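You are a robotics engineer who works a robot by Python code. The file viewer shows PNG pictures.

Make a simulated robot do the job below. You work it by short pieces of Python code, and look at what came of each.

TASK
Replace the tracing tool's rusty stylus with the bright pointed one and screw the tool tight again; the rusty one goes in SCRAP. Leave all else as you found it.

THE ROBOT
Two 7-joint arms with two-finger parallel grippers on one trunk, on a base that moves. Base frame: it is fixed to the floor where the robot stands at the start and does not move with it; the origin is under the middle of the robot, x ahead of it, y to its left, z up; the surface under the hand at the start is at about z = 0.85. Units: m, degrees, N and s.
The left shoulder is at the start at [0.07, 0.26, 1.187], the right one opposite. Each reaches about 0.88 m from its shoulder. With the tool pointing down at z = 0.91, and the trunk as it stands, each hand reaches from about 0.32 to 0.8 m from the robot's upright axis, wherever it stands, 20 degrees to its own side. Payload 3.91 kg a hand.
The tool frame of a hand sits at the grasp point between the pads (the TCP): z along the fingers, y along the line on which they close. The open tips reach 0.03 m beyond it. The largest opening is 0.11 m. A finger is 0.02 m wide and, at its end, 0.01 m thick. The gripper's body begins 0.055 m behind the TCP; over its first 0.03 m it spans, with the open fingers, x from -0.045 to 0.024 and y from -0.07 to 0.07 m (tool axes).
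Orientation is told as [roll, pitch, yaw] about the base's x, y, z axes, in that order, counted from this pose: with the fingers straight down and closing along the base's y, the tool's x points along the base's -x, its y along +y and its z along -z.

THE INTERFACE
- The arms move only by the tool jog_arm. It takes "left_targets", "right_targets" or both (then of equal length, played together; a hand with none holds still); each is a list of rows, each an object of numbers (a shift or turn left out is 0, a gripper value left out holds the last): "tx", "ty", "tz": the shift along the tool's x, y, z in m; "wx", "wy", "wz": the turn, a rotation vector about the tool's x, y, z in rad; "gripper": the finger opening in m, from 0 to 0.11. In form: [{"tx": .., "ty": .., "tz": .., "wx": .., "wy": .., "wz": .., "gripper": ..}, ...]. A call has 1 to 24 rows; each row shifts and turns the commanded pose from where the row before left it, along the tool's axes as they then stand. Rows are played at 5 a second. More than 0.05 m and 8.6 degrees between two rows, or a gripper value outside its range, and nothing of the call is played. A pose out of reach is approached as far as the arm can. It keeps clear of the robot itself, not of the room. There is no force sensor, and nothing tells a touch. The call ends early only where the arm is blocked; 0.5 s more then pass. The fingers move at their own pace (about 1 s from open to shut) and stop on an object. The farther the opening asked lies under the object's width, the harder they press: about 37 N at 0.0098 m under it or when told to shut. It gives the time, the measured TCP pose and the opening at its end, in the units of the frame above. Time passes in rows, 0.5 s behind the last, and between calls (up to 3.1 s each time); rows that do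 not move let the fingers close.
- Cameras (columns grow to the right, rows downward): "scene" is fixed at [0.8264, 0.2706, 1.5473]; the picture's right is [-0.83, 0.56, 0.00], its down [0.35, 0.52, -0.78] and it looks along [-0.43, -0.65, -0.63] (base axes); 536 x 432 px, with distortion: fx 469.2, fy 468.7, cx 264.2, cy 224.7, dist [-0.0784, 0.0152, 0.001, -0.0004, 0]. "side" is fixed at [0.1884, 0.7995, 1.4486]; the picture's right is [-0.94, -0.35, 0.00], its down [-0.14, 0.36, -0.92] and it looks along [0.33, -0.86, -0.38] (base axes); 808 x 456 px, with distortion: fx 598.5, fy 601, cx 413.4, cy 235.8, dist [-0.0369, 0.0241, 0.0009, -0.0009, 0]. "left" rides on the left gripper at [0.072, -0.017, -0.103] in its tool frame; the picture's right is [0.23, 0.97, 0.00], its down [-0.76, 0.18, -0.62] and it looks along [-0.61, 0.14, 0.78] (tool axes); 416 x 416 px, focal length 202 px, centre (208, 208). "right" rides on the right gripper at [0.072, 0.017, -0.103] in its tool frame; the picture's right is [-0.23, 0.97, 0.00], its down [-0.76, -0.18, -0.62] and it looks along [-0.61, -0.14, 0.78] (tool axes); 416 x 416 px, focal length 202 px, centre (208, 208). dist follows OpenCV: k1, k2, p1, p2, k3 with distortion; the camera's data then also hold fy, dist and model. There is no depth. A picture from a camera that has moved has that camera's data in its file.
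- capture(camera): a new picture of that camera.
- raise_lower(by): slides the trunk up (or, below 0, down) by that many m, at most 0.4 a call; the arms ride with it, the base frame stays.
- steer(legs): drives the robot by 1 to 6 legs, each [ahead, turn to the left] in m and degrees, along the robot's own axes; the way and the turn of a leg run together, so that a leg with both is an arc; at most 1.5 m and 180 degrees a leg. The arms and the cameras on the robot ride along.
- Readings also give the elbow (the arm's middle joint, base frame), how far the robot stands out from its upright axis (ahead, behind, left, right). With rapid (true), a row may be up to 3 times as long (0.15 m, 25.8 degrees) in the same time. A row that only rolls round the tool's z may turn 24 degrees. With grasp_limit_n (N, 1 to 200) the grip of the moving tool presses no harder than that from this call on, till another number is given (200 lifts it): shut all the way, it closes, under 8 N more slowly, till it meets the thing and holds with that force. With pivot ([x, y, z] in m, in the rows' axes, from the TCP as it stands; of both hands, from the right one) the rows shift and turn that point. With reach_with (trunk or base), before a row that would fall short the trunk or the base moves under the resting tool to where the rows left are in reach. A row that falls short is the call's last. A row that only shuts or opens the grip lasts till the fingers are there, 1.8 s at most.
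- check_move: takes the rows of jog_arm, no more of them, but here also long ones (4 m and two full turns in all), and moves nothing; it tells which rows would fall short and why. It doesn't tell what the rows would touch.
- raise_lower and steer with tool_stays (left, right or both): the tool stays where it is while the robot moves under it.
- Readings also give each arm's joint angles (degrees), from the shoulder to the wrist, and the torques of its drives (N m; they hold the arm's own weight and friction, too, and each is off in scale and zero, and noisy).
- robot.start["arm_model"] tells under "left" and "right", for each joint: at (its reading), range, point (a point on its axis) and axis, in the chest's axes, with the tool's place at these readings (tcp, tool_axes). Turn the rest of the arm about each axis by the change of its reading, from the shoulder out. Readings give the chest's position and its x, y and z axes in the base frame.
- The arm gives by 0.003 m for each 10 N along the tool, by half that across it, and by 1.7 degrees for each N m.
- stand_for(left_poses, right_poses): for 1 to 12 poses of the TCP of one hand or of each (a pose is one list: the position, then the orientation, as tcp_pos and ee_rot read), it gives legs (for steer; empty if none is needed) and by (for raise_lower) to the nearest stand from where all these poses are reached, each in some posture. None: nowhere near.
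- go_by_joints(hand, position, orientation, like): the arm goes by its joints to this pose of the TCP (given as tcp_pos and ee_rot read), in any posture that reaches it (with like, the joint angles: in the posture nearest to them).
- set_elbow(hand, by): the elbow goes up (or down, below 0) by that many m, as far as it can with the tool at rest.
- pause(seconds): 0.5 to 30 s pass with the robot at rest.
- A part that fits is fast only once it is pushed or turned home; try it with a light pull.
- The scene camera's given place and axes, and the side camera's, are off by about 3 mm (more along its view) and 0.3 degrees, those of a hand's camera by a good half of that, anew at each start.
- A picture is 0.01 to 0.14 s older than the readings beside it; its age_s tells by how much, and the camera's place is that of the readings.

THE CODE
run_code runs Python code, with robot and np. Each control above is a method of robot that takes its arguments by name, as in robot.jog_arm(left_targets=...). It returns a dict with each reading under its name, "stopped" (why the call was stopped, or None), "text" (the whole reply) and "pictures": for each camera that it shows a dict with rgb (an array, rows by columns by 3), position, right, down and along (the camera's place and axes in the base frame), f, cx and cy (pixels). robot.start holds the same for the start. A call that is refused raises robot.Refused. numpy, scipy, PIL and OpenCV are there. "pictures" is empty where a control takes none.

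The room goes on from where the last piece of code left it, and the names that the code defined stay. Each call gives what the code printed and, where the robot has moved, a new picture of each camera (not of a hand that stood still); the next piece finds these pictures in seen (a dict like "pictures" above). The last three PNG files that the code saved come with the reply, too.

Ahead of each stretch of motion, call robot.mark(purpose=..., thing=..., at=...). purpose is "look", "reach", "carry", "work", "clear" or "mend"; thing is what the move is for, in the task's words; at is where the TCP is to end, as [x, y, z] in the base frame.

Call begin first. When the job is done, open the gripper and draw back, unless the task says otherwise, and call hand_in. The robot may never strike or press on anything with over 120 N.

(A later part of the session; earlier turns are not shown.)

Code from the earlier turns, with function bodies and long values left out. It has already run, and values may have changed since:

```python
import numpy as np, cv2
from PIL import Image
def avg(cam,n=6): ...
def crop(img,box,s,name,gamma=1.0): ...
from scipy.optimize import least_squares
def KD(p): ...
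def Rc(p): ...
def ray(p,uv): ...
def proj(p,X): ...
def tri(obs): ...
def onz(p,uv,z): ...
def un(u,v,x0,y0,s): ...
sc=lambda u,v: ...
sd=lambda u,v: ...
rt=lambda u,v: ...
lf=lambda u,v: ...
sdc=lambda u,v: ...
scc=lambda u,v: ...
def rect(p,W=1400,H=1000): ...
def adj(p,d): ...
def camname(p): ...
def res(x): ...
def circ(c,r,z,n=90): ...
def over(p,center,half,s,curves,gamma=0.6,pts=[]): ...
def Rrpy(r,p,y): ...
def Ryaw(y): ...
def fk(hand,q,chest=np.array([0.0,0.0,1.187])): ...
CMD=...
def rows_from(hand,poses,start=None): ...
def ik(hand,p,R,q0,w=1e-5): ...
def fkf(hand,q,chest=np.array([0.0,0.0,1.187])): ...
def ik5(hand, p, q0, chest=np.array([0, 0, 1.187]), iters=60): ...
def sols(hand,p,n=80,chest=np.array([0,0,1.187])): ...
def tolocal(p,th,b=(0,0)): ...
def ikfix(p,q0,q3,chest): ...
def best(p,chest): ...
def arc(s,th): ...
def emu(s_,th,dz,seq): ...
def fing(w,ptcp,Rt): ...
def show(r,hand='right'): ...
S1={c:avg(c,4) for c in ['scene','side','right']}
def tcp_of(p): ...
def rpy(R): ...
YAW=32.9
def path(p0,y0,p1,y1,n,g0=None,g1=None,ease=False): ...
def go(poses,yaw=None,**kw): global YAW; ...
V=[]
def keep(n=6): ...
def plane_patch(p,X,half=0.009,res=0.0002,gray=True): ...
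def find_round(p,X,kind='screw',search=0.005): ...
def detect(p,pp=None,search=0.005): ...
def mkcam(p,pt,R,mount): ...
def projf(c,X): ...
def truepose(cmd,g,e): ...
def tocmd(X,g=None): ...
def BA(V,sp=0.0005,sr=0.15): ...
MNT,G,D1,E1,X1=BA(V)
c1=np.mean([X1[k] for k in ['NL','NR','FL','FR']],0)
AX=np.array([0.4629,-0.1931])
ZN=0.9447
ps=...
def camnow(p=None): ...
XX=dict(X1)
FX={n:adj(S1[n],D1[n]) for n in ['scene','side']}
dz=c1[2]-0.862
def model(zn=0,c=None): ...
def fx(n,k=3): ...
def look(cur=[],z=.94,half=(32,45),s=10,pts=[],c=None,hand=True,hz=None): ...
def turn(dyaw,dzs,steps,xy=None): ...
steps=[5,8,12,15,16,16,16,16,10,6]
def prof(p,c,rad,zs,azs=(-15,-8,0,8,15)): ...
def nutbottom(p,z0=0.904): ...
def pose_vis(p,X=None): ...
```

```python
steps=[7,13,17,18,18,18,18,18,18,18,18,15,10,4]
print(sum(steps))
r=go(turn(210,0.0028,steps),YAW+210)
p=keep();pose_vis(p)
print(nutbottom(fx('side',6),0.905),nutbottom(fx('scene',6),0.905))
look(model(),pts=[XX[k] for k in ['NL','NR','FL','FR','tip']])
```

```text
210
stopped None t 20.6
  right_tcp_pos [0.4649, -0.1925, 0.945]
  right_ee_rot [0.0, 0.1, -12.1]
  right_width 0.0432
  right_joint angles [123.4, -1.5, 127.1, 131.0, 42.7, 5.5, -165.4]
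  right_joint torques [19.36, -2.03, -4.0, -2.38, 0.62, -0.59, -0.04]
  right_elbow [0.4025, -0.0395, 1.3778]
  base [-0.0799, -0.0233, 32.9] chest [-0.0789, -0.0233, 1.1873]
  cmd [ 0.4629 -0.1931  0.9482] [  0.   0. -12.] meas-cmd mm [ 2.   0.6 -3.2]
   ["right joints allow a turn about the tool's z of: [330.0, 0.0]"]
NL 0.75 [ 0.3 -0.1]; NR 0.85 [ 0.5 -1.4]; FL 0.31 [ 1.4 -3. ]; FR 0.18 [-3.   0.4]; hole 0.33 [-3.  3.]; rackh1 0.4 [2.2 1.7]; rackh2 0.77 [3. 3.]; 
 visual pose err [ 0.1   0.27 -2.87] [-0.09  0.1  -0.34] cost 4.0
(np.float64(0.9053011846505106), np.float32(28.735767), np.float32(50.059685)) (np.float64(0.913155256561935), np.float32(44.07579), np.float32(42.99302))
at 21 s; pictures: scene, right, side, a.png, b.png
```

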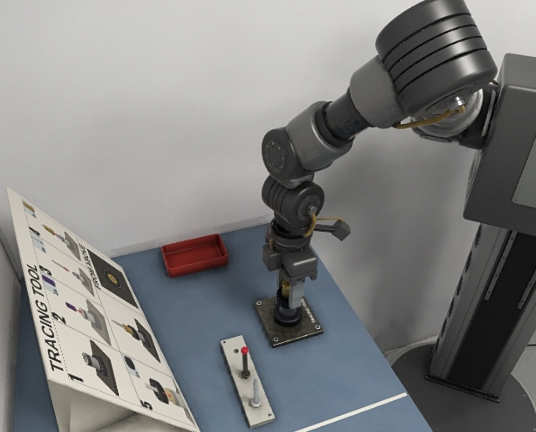

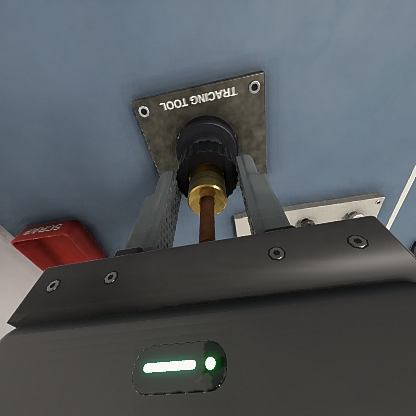

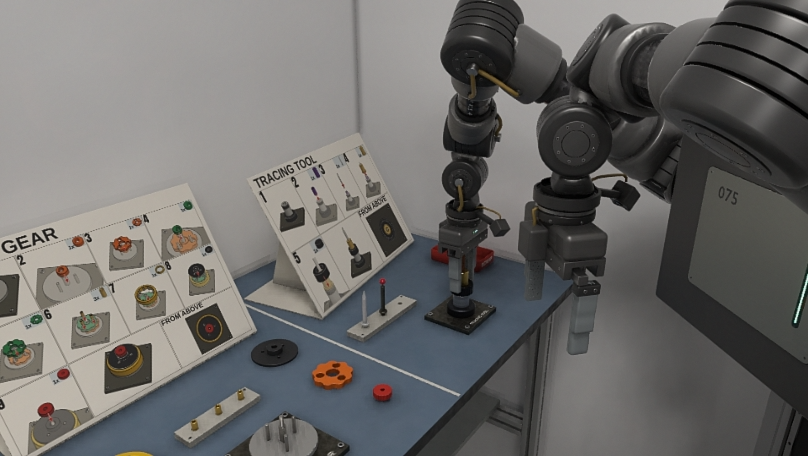

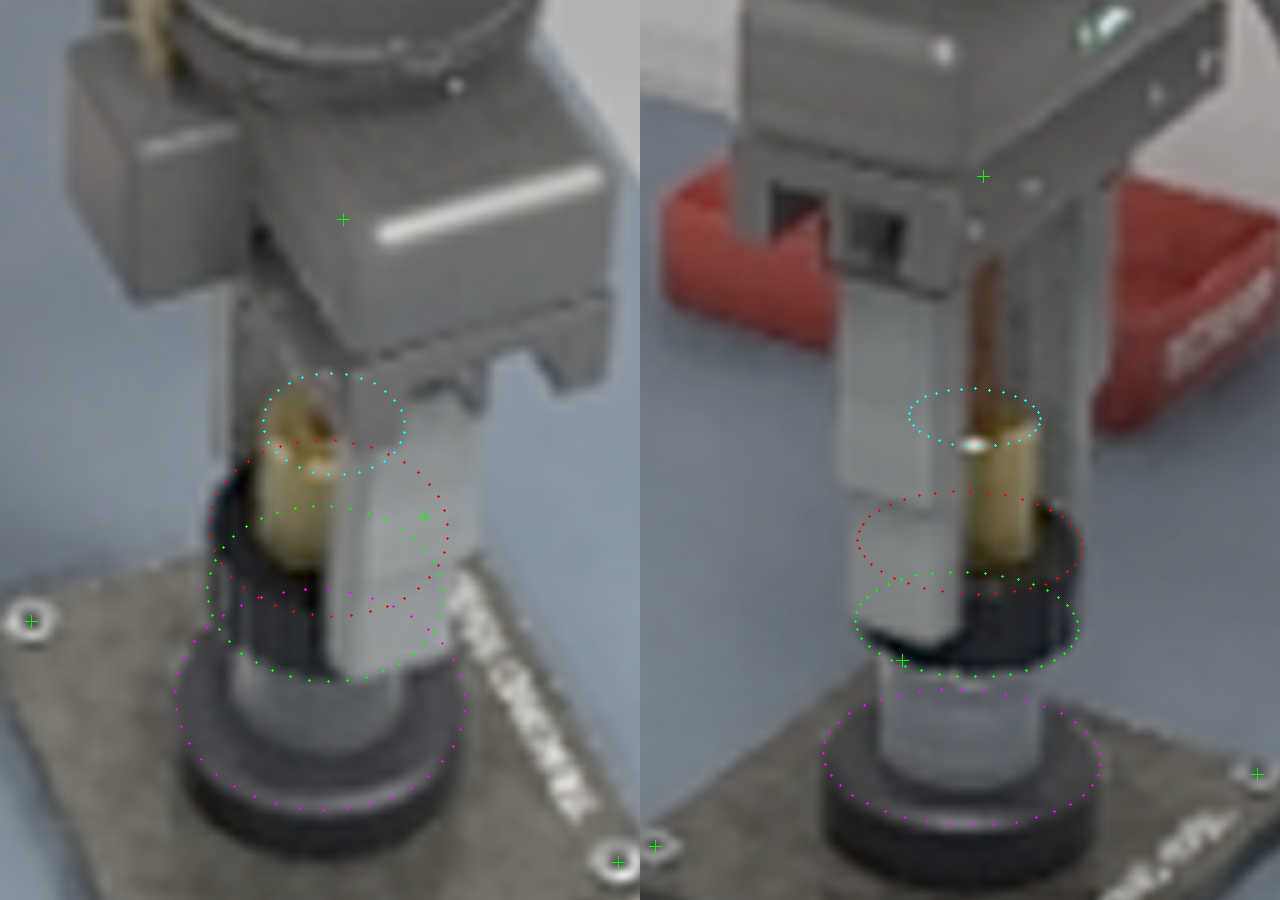

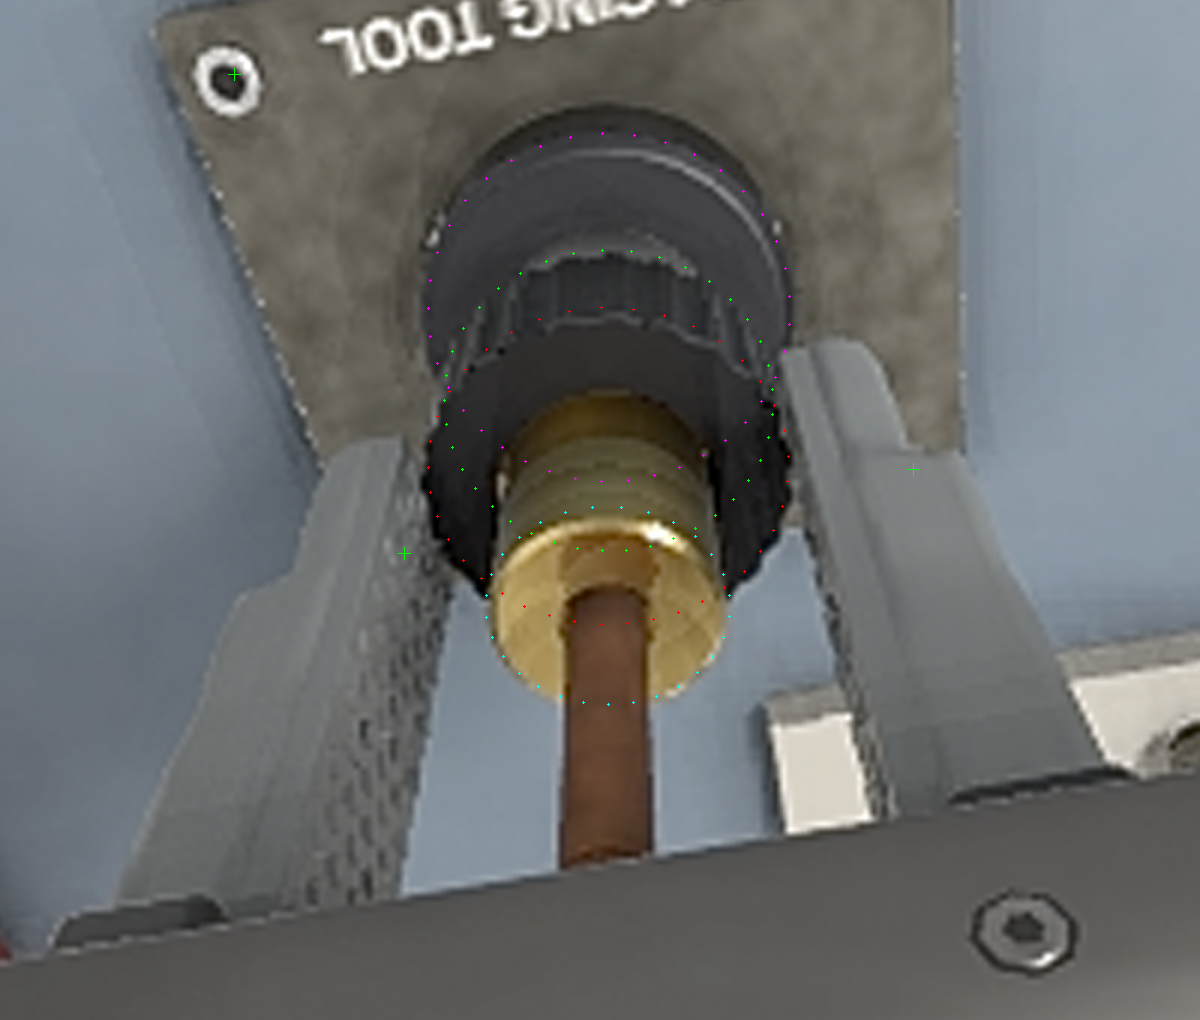

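```python
def rewind(dyaw,z,op=0.052):
    p0=np.r_[AX,z]
    ps=[(p0,Ryaw(YAW),None),(p0,Ryaw(YAW),op)]
    steps=np.array([12,22]+[23.8]*12+[10.4]); steps=steps*abs(dyaw)/steps.sum()
    ps+=[(p0,Ryaw(YAW+np.sign(dyaw)*a),None) for a in np.cumsum(steps)]
    ps+=[(p0,Ryaw(YAW+dyaw),None),(p0,Ryaw(YAW+dyaw),0.0)]
    return ps
STROKE=[6,13,19]+[21]*13+[13,6]
print(sum(STROKE))
r=go(rewind(-330,ZN+0.0012),YAW-330)
r=go(turn(330,0.003,STROKE),YAW+330)
p=keep();pose_vis(p)
look(model(0.0025),pts=[XX[k] for k in ['NL','NR','FL','FR','tip']])
```

```text
330
stopped None t 25.7
  right_tcp_pos [0.4667, -0.1925, 0.9446]
  right_ee_rot [-0.1, 0.0, 17.9]
  right_width 0.0432
  right_joint angles [124.4, -0.6, 129.1, 131.1, 40.0, 4.9, 164.7]
  right_joint torques [16.87, -1.41, -1.5, -0.85, 1.24, 0.03, -0.03]
  right_elbow [0.4057, -0.047, 1.3861]
  base [-0.0799, -0.0233, 32.9] chest [-0.0775, -0.0235, 1.1882]
  cmd [ 0.4629 -0.1931  0.9459] [ 0.  0. 18.] meas-cmd mm [ 3.8  0.6 -1.3]
   ["right joints allow a turn about the tool's z of: [0.0, -330.0]"]
stopped None t 29.7
  right_tcp_pos [0.4644, -0.1938, 0.9448]
  right_ee_rot [-0.3, 0.1, -11.9]
  right_width 0.0432
  right_joint angles [123.3, -1.7, 127.1, 131.2, 42.5, 5.1, -165.6]
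  right_joint torques [19.21, -2.28, -3.27, -1.55, 0.68, 0.07, -0.04]
  right_elbow [0.4056, -0.0365, 1.3796]
  base [-0.0799, -0.0233, 32.9] chest [-0.077, -0.0234, 1.189]
  cmd [ 0.4629 -0.1931  0.9489] [  0.   0. -12.] meas-cmd mm [ 1.5 -0.7 -4.1]
   ["right joints allow a turn about the tool's z of: [330.0, 0.0]"]
NL 0.74 [0.1 0.6]; NR 0.86 [-0.3 -0.7]; FL 0.27 [1.  0.9]; FR 0.21 [-2.2 -0.2]; hole 0.33 [-3.  3.]; rackh1 0.37 [2.4 0.7]; rackh2 0.79 [3. 3.]; 
 visual pose err [ 0.61 -0.23 -3.04] [-0.09  0.07 -0.13] cost 2.9
at 30 s; pictures: scene, side, a.png, b.png
```

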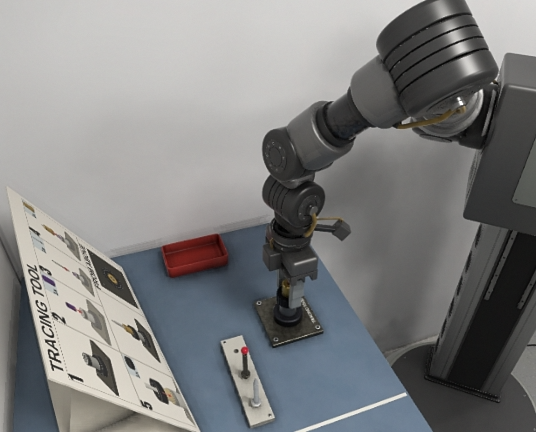

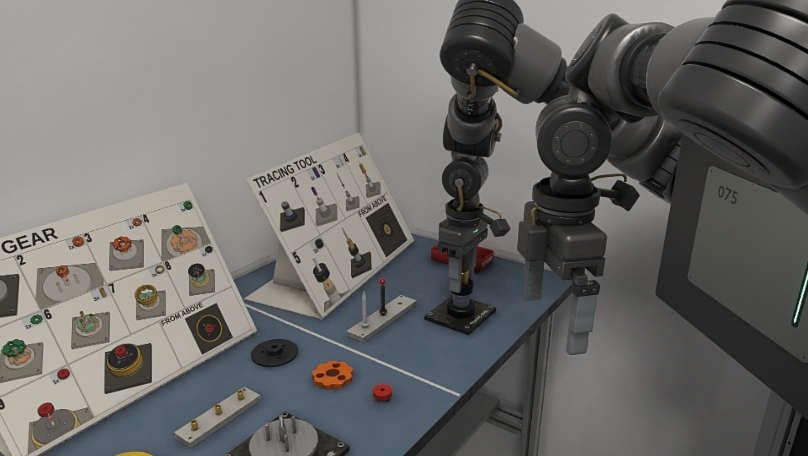

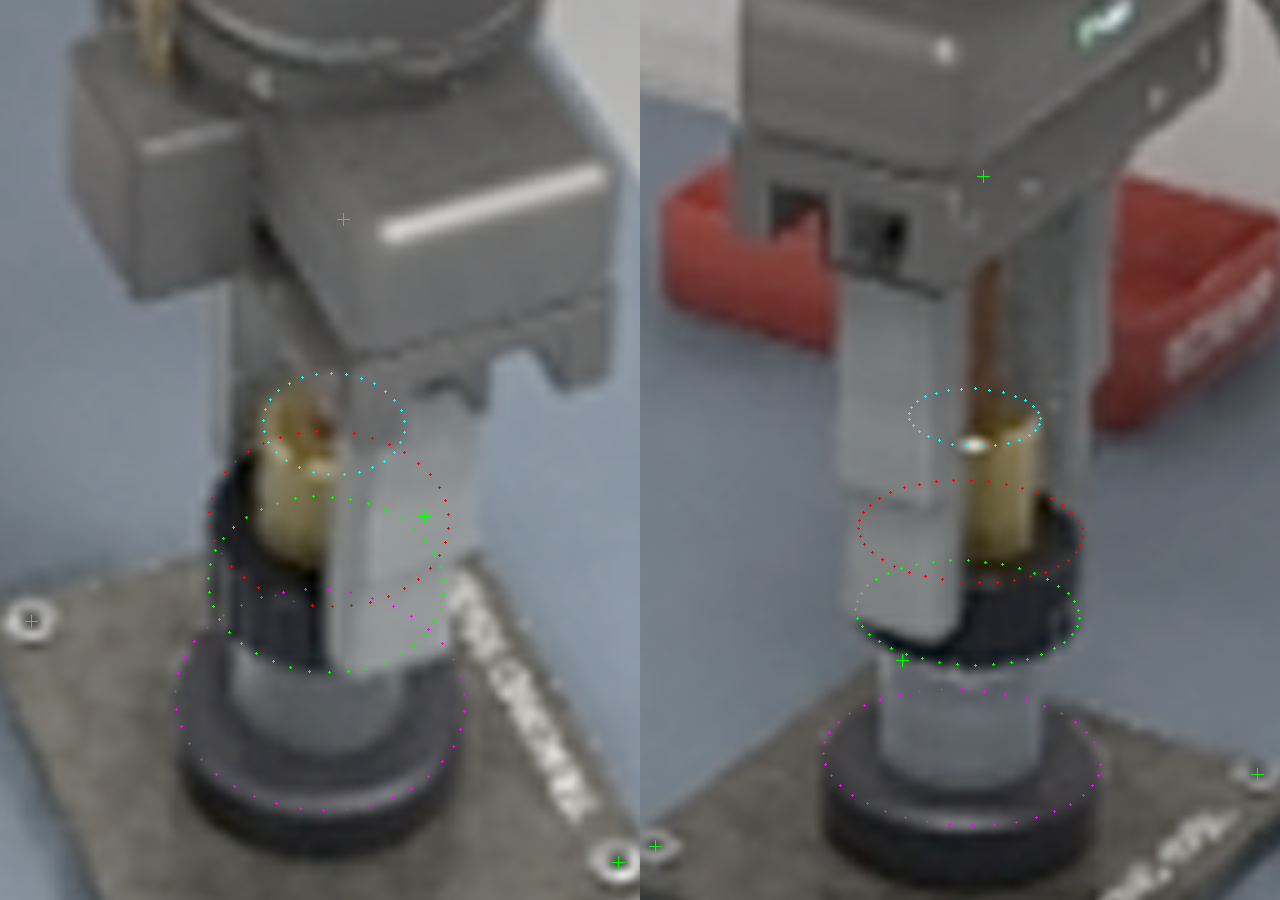

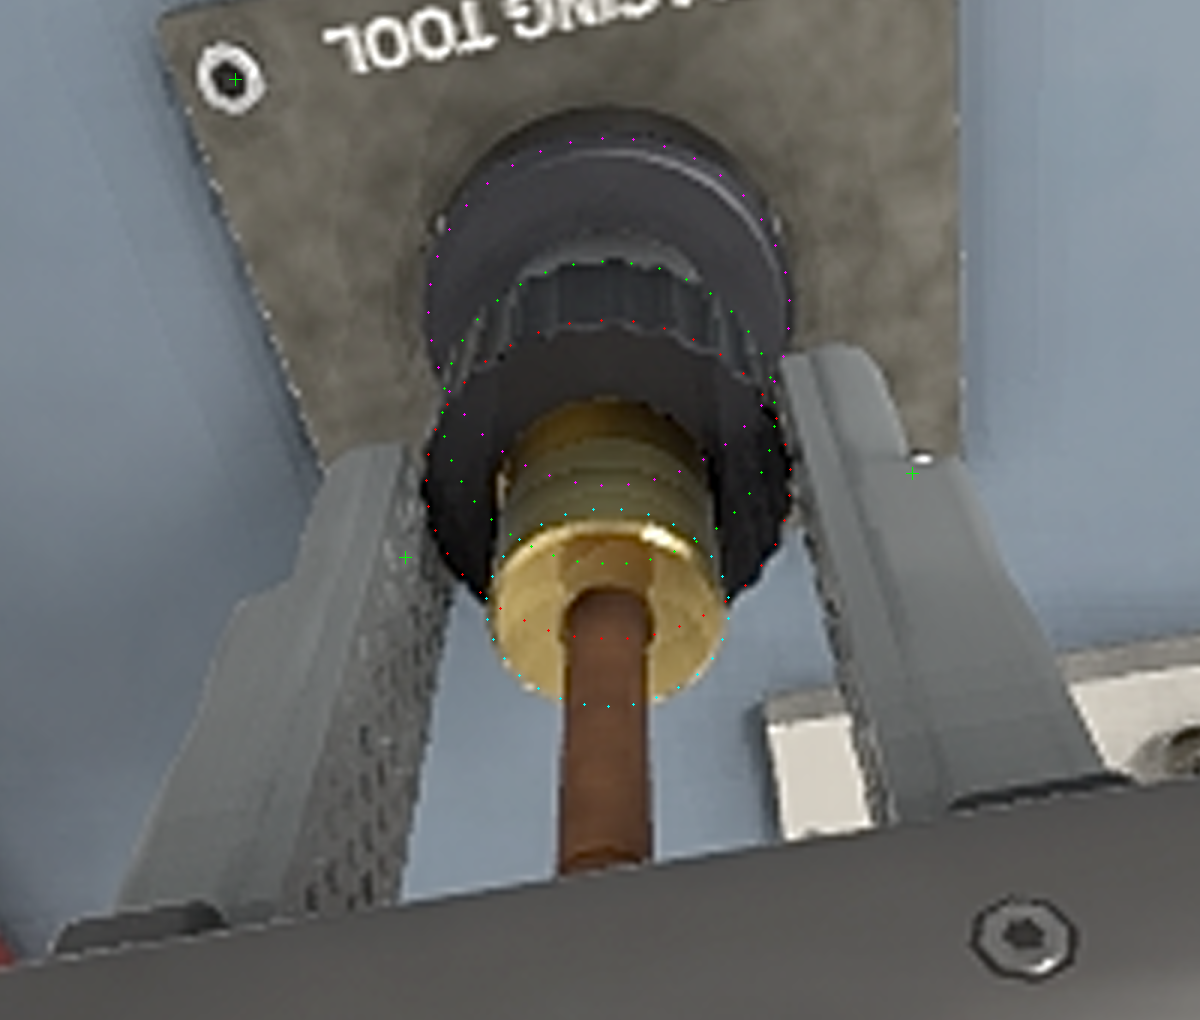

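```python
def nutb(p,z0,azs):
    zs=np.arange(z0-.005,z0+.005,0.0002); g=prof(p,c1,.0215,zs,azs).mean(1)
    lo_,hi_=g[-6:].mean(),g[:6].mean(); f=np.clip((g-lo_)/(hi_-lo_),0,1)
    return round(zs[0]+f.sum()*0.0002,5),round(float(lo_)),round(float(hi_))
AZ=(5,10,15,20,25,30)
print('start',nutb(FX['side'],.904,AZ),'now',nutb(fx('side',6),.906,AZ))
r=go(rewind(-330,ZN+0.0012),YAW-330)
r=go(turn(330,0.0035,STROKE),YAW+330)
p=keep();pose_vis(p)
print('now',nutb(fx('side',6),.907,AZ))
look(model(0.0035),pts=[XX[k] for k in ['NL','NR','FL','FR','tip']])
```

```text
start (np.float64(0.90369), 11, 50) now (np.float64(0.90688), 9, 51)
stopped None t 34.8
  right_tcp_pos [0.4646, -0.1944, 0.944]
  right_ee_rot [-0.4, 0.0, 18.0]
  right_width 0.0432
  right_joint angles [124.3, -0.8, 128.9, 131.2, 40.2, 4.8, 164.6]
  right_joint torques [17.31, -1.81, -2.64, -0.51, 0.6, 0.05, -0.13]
  right_elbow [0.404, -0.0415, 1.3851]
  base [-0.0799, -0.0232, 32.9] chest [-0.0767, -0.0227, 1.1873]
  cmd [ 0.4629 -0.1931  0.9459] [ 0.  0. 18.] meas-cmd mm [ 1.7 -1.3 -1.9]
   ["right joints allow a turn about the tool's z of: [0.0, -330.0]"]
stopped None t 38.8
  right_tcp_pos [0.4652, -0.1935, 0.945]
  right_ee_rot [-0.2, 0.0, -11.9]
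  right_width 0.0432
  right_joint angles [123.1, -1.9, 126.5, 131.3, 43.2, 5.1, -165.7]
  right_joint torques [19.29, -1.36, -5.82, -1.03, -0.05, -0.05, -0.08]
  right_elbow [0.4023, -0.0314, 1.3754]
  base [-0.0799, -0.0232, 32.9] chest [-0.0767, -0.0229, 1.1872]
  cmd [ 0.4629 -0.1931  0.9494] [  0.   0. -12.] meas-cmd mm [ 2.3 -0.4 -4.4]
   ["right joints allow a turn about the tool's z of: [330.0, 0.0]"]
NL 0.77 [0.3 0.6]; NR 0.83 [-0.1 -1.3]; FL 0.22 [1.4 0.2]; FR 0.21 [-2.4 -0. ]; hole 0.36 [-3.  3.]; rackh1 0.37 [3. 1.]; rackh2 0.31 [0.  2.4]; 
 visual pose err [ 0.39 -0.15 -3.74] [ 0.   -0.02 -0.01] cost 1.6
now (np.float64(0.90854), 9, 58)
at 39 s; pictures: scene, side, a.png, b.png
```

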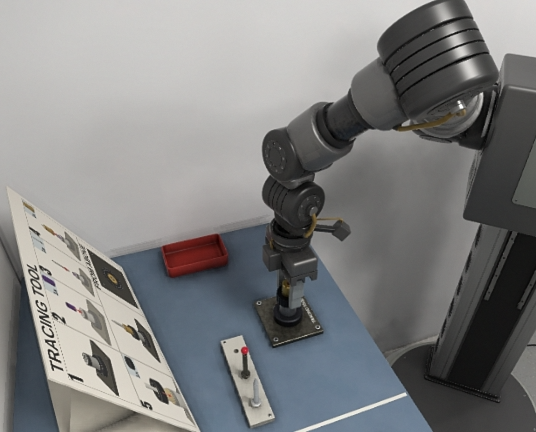

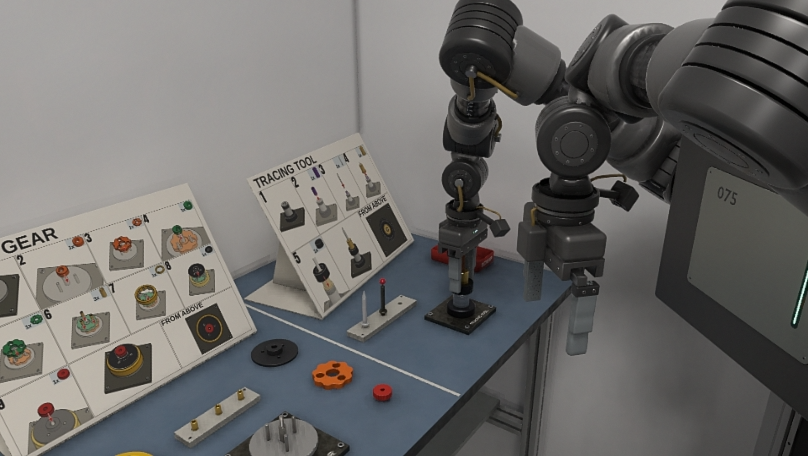

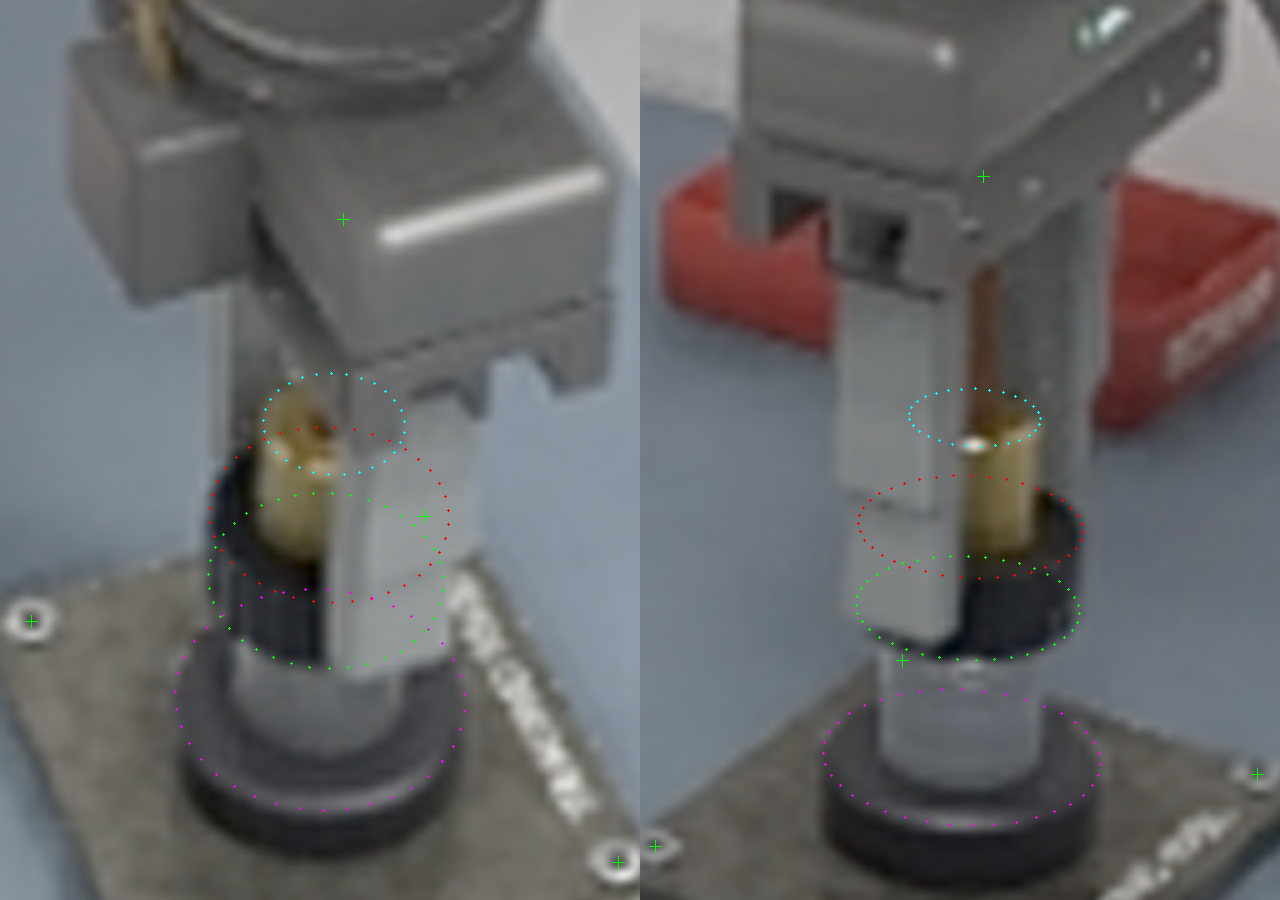

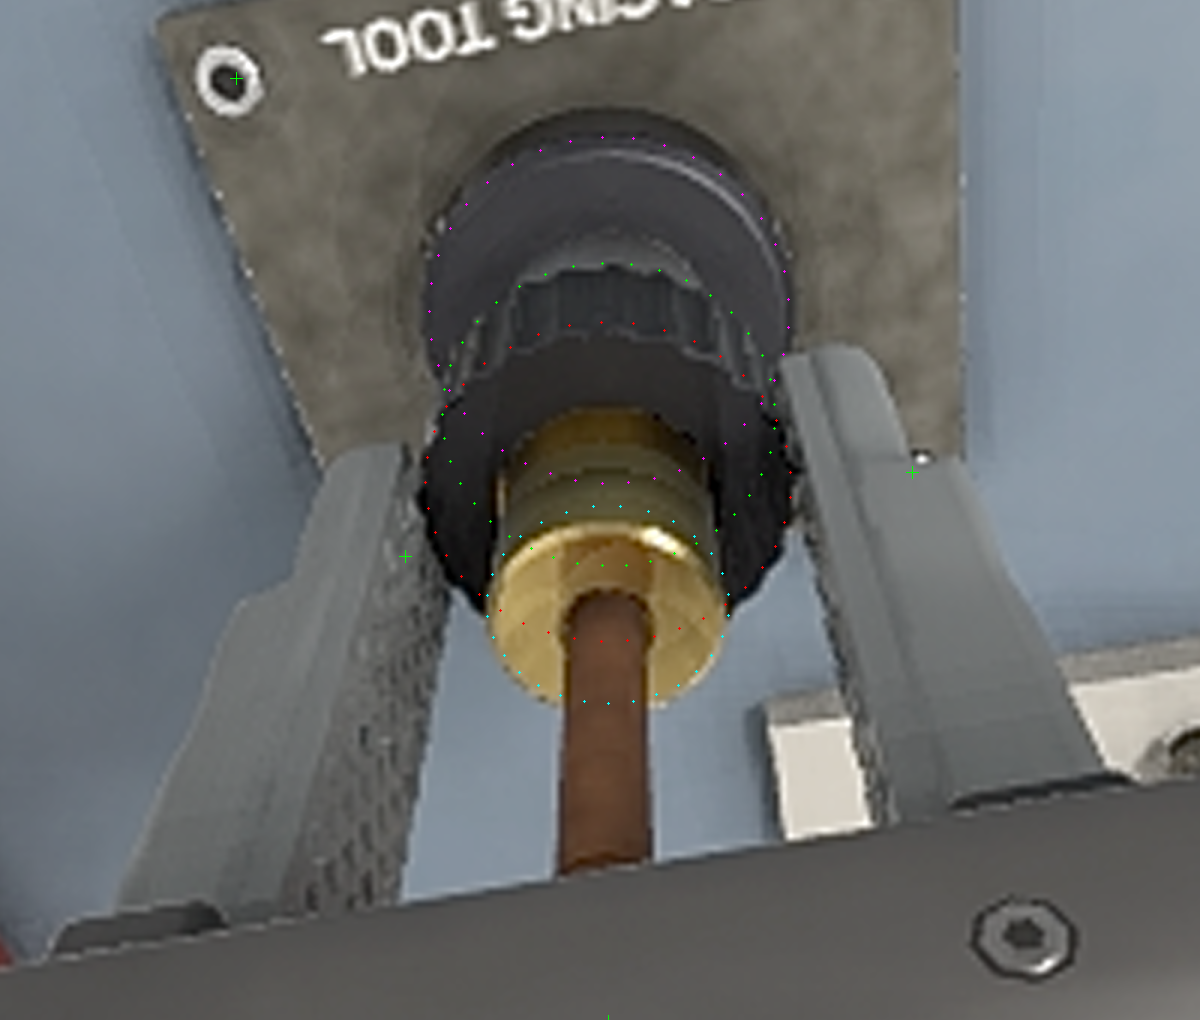

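```python
r=go(rewind(-330,ZN+0.0018),YAW-330)
r=go(turn(330,0.0035,STROKE),YAW+330)
p=keep();pose_vis(p)
print('now',nutb(fx('side',6),.909,AZ))
look(model(0.0055),pts=[XX[k] for k in ['NL','NR','FL','FR','tip']])
```

```text
stopped None t 43.8
  right_tcp_pos [0.4646, -0.1925, 0.9453]
  right_ee_rot [-0.2, 0.0, 17.9]
  right_width 0.0432
  right_joint angles [124.6, -0.7, 128.8, 131.3, 40.3, 5.1, 164.3]
  right_joint torques [16.45, -1.61, -3.26, -1.23, 0.2, -0.25, -0.01]
  right_elbow [0.4046, -0.0457, 1.3857]
  base [-0.0799, -0.0233, 32.9] chest [-0.0783, -0.0224, 1.1875]
  cmd [ 0.4629 -0.1931  0.9465] [ 0.  0. 18.] meas-cmd mm [ 1.7  0.6 -1.2]
   ["right joints allow a turn about the tool's z of: [0.0, -330.0]"]
stopped None t 47.9
  right_tcp_pos [0.465, -0.1939, 0.9484]
  right_ee_rot [0.1, -0.1, -11.8]
  right_width 0.0432
  right_joint angles [123.9, -1.8, 126.5, 131.4, 43.0, 5.6, -165.9]
  right_joint torques [16.36, -0.85, -3.43, -1.43, 0.32, -0.07, 0.02]
  right_elbow [0.3998, -0.0374, 1.3797]
  base [-0.0799, -0.0232, 32.9] chest [-0.0769, -0.0218, 1.1867]
  cmd [ 0.4629 -0.1931  0.95  ] [  0.   0. -12.] meas-cmd mm [ 2.1 -0.8 -1.6]
   ["right joints allow a turn about the tool's z of: [330.0, 0.0]"]
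NL 0.76 [-0.2 -0.2]; NR 0.84 [-0.3 -0.7]; FL 0.37 [-0.4  0.2]; FR 0.2 [-2.6 -0.8]; hole 0.5 [-0.6  3. ]; rackh1 0.43 [1.1 0.2]; rackh2 0.85 [0.4 1.4]; 
 visual pose err [ 0.46  0.18 -1.17] [-0.05  0.03 -0.23] cost 2.9
now (np.float64(0.91101), 9, 63)
at 48 s; pictures: scene, right, side, a.png, b.png
```

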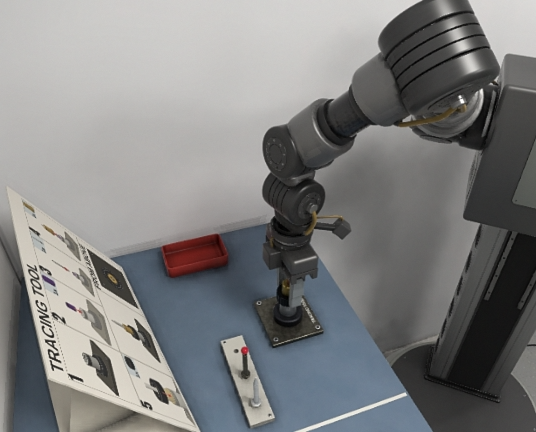

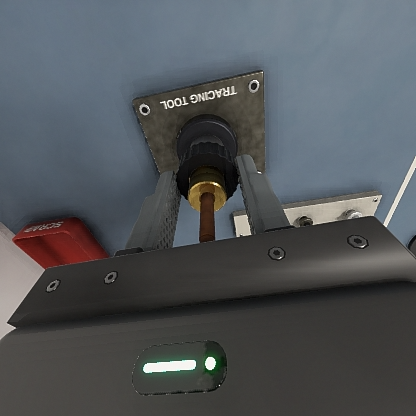

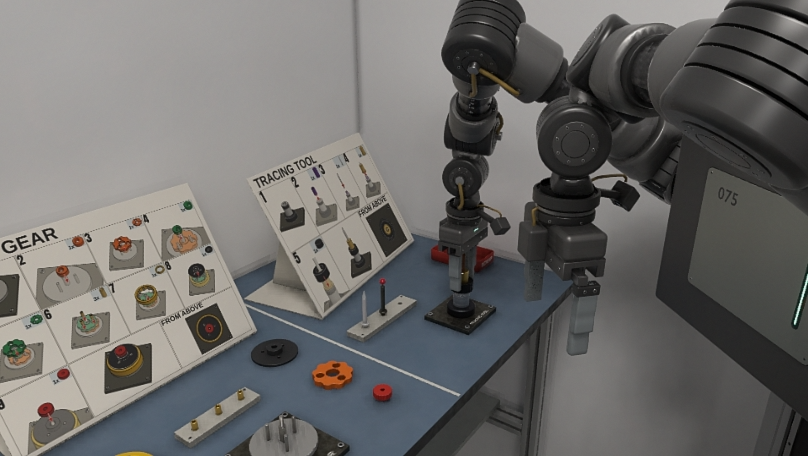

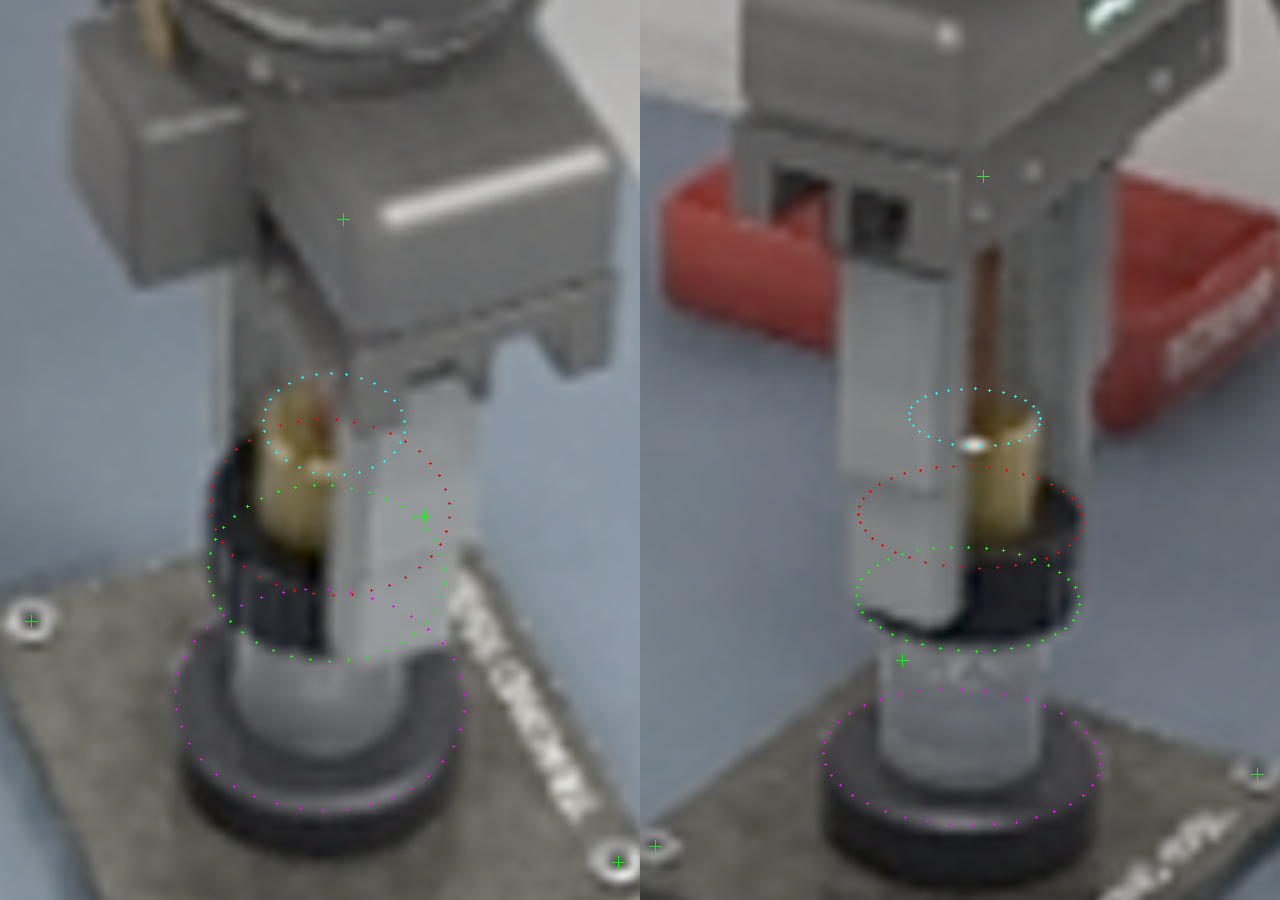

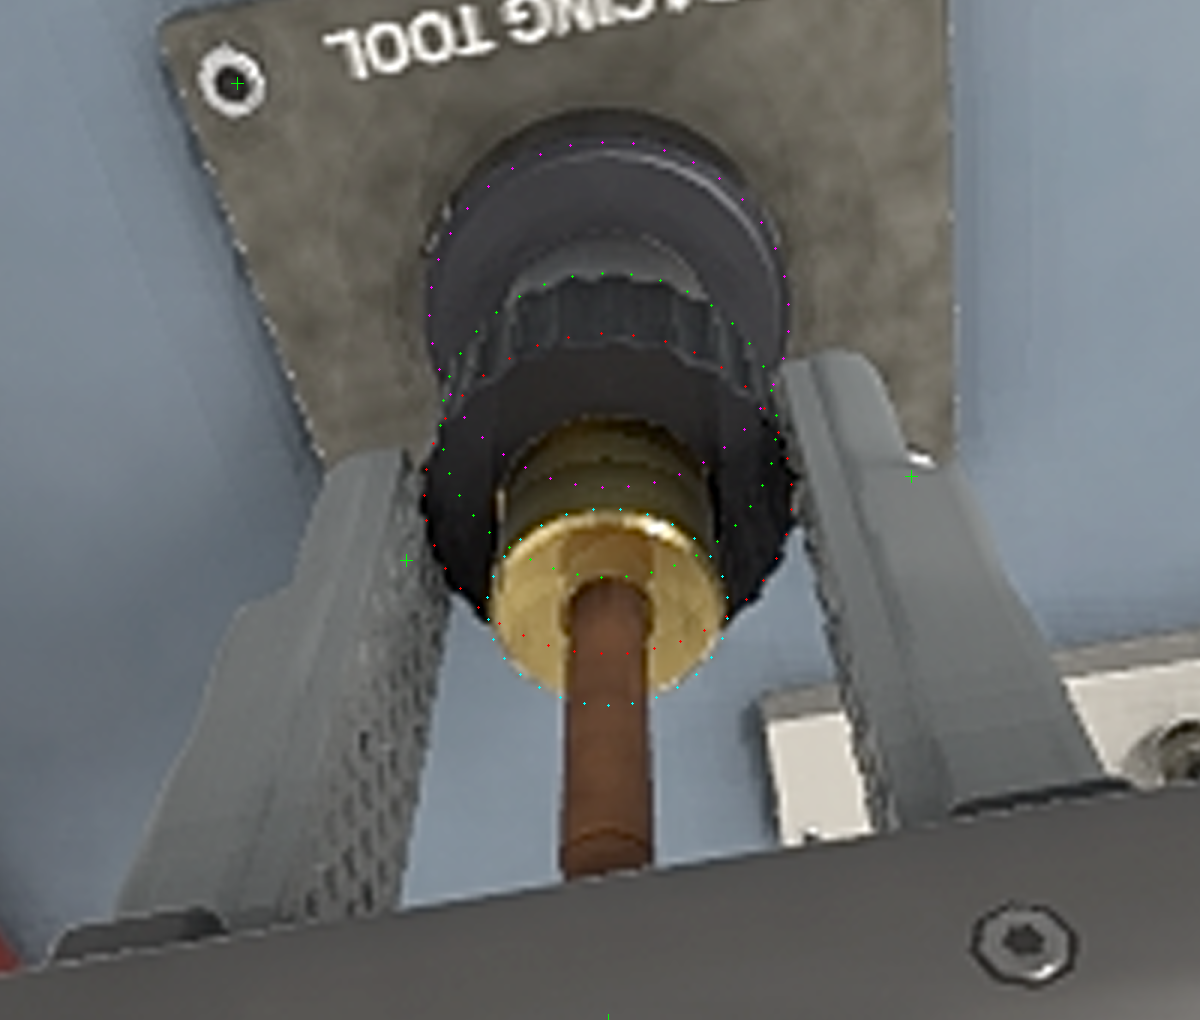

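```python
NUTSPOT=np.array([0.445,-0.335])
robot.mark(purpose='carry',thing="the tracing tool's ring nut",at=[*NUTSPOT,0.892])
VN=V[-1]
ps=[(np.r_[AX,z],Ryaw(YAW),None) for z in [.953,.958,.965,.974,.984,.992]]
r=go(ps)
p=keep();pose_vis(p)
look([],pts=[XX[k] for k in ['NL','NR','FL','FR','tip']])
# table height from the white tape line
def tape(p,z):
    out=[]
    for s_ in np.linspace(0.01,0.10,7):
        X=np.r_[np.array([0.394,0.050])+s_*np.array([.968,-.25]),z]
        t=np.arange(-.015,.015,.0002); W=X+t[:,None]*np.array([.25,.968,0])
        uv=proj(p,W).astype(np.float32); g=cv2.remap(p['rgb'][...,0].astype(np.float32),uv[:,0][None],uv[:,1][None],cv2.INTER_LINEAR)[0]
        g=np.clip(g-np.median(g)-10,0,None); out.append((g*t).sum()/max(g.sum(),1e-6))
    return np.round(np.median(out)*1e3,2)
for z in [.848,.852,.856]:
    print(z,[tape(q,z) for q in [FX['scene'],FX['side'],V[0]['cam'],V[1]['cam'],V[2]['cam']]])
```

```text
stopped None t 49.5
  right_tcp_pos [0.4649, -0.1913, 0.9902]
  right_ee_rot [0.1, -0.1, -11.8]
  right_width 0.0432
  right_joint angles [129.7, -4.1, 123.9, 132.1, 42.9, 12.1, -166.1]
  right_joint torques [15.84, -0.92, -3.98, -2.56, 0.29, -0.09, -0.06]
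  right_elbow [0.3759, -0.0373, 1.419]
  base [-0.0799, -0.0233, 32.9] chest [-0.0773, -0.0216, 1.187]
  cmd [ 0.4629 -0.1931  0.992 ] [  0.   0. -12.] meas-cmd mm [ 2.   1.8 -1.8]
   ["right joints allow a turn about the tool's z of: [330.0, 0.0]"]
NL 0.79 [ 0.4 -2.1]; NR 0.87 [ 0.2 -2.8]; FL 0.47 [ 0.4 -1.6]; FR 0.2 [ 0.4 -3. ]; hole 0.42 [3. 3.]; rackh1 0.93 [ 0.9 -2.1]; rackh2 0.84 [ 1.3 -0.7]; 
 visual pose err [-0.17  2.31 -1.63] [-0.08 -0.05 -0.14] cost 3.4
0.848 [np.float64(-4.42), np.float64(-6.7), np.float64(-2.43), np.float64(-1.64), np.float64(-0.08)]
0.852 [np.float64(-2.6), np.float64(-2.15), np.float64(-3.82), np.float64(-3.81), np.float64(-3.42)]
0.856 [np.float64(-0.74), np.float64(2.28), np.float64(-5.18), np.float64(-5.99), np.float64(-6.73)]
at 50 s; pictures: scene, right, side, a.png, b.png
```

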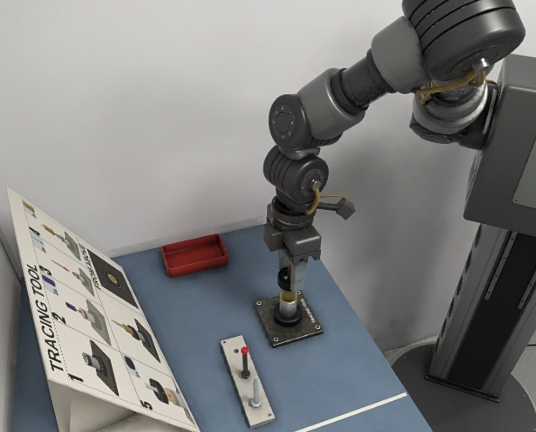

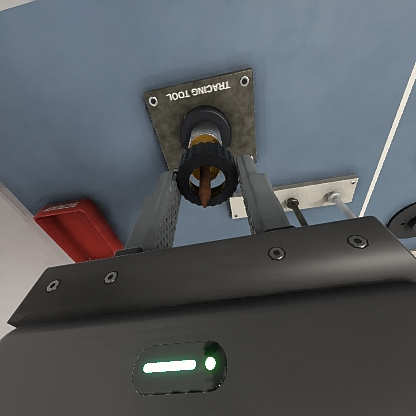

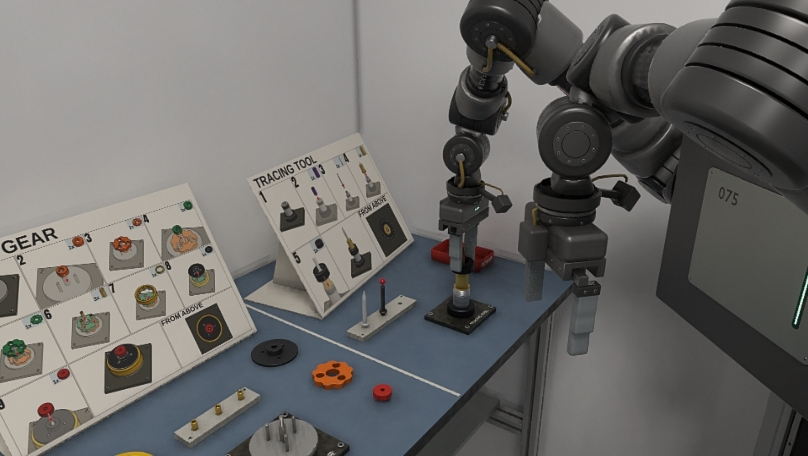

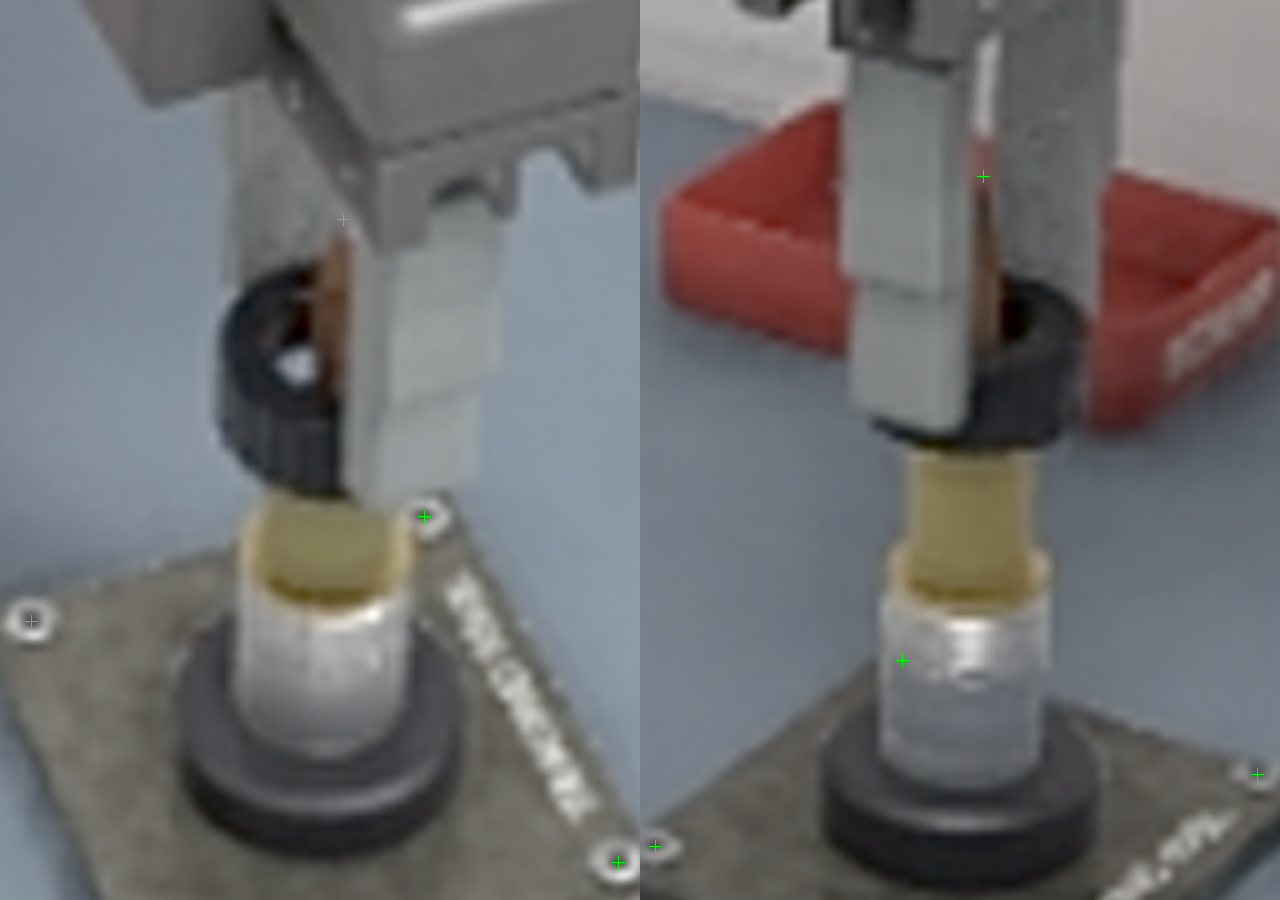

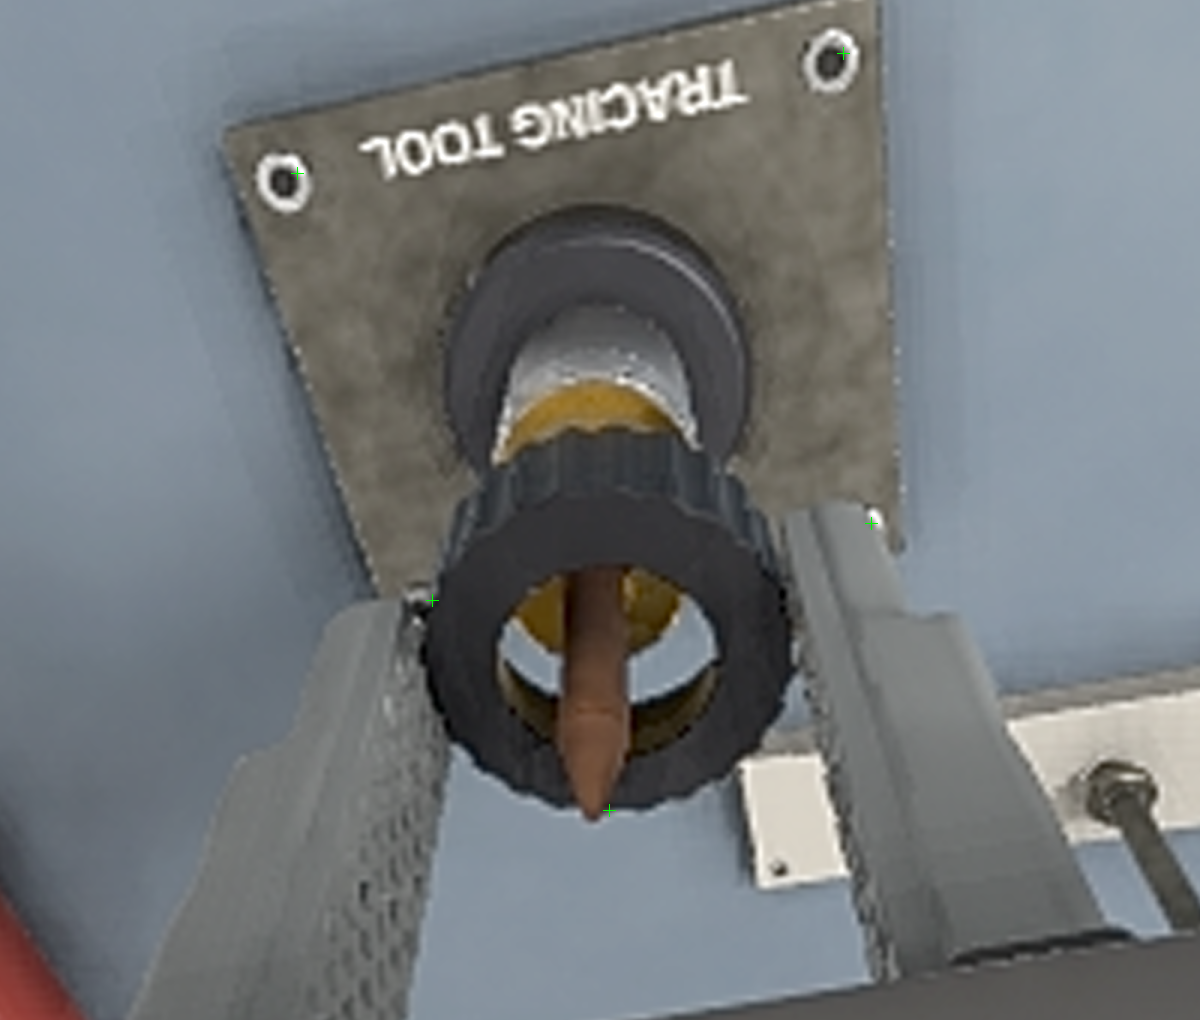

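```python
from scipy.interpolate import PchipInterpolator
def spline(wps,g0=None):
    # wps: list of (rows, xyz, yaw, grip) ; starts from the commanded pose, at rest at both ends
    t=[0];Pp=[np.r_[CMD['right'][0],YAW]];gs=[g0]
    for n,p,y,g in wps:
        t.append(t[-1]+n);Pp.append(np.r_[p,y]);gs.append(g)
    tt=np.r_[-1,t,t[-1]+1];PP=np.array([Pp[0]]+Pp+[Pp[-1]])
    f=PchipInterpolator(tt,PP,axis=0); out=[]
    for i in range(1,t[-1]+1):
        v=f(i); k=np.searchsorted(t,i)
        g=gs[k]
        if g is not None and gs[k-1] is not None: g=gs[k-1]+(g-gs[k-1])*(i-t[k-1])/(t[k]-t[k-1])
        out.append((v[:3],Ryaw(v[3]),g))
    return out
def stats(ps,chk=True):
    rows=rows_from('right',ps)
    print('n',len(rows),'max step',max(np.linalg.norm([r['tx'],r['ty'],r['tz']]) for r in rows).round(4),'max turn',np.degrees(max(np.linalg.norm([r['wx'],r['wy'],r['wz']]) for r in rows)).round(1))
    if chk: print(robot.check_move(right_targets=rows)['text'])
NUTSPOT=np.array([0.44,-0.33]);ZTAB=0.8512
YN=-40
robot.mark(purpose='carry',thing="the tracing tool's ring nut",at=[*NUTSPOT,0.8885])
ps=spline([(3,np.r_[AX,1.047],-12,None),(2,np.r_[AX+[-.004,-.025],1.056],-18,None),(3,np.r_[NUTSPOT+[.003,.02],1.02],-34,None),(3,np.r_[NUTSPOT,0.925],YN,None),(4,np.r_[NUTSPOT,0.8885],YN,None)])
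stats(ps)
for q in ps: print(q[0].round(3),end=' ')
r=go(ps,YN)
p=keep();pose_vis(p)
look([circ(NUTSPOT,.0215,ZTAB,40),circ(NUTSPOT,.0215,ZTAB+.018,40)],z=.88,c=NUTSPOT)
```

```text
n 15 max step 0.0408 max turn 6.2
every row is in reach
[ 0.463 -0.193  1.005] [ 0.463 -0.193  1.03 ] [ 0.463 -0.193  1.047] [ 0.462 -0.201  1.053] [ 0.459 -0.218  1.056] [ 0.454 -0.247  1.051] [ 0.447 -0.285  1.037] [ 0.443 -0.31   1.02 ] [ 0.441 -0.32   0.991] [ 0.44  -0.327  0.952] [ 0.44  -0.33   0.925] [ 0.44  -0.33   0.911] [ 0.44  -0.33   0.899] [ 0.44  -0.33   0.891] [ 0.44  -0.33   0.888] stopped None t 52.9
  right_tcp_pos [0.4432, -0.3306, 0.8897]
  right_ee_rot [0.1, 0.0, -39.8]
  right_width 0.0432
  right_joint angles [119.0, 23.3, 122.6, 128.0, 39.3, -2.3, -159.3]
  right_joint torques [11.81, -3.83, -1.57, 0.96, 0.37, 0.18, -0.06]
  right_elbow [0.4721, -0.1845, 1.3353]
  base [-0.0799, -0.0233, 32.9] chest [-0.0782, -0.0227, 1.1876]
  cmd [ 0.44   -0.33    0.8885] [  0.   0. -40.] meas-cmd mm [ 3.2 -0.6  1.2]
   ["right joints allow a turn about the tool's z of: [330.0, -10.0]"]
FR 0.85 [-1.8 -0.8]; 
 visual pose err [1.09 0.63 0.92] [ 0.01 -0.01 -0.01] cost 0.3
at 53 s; pictures: scene, right, side, a.png, b.png
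```

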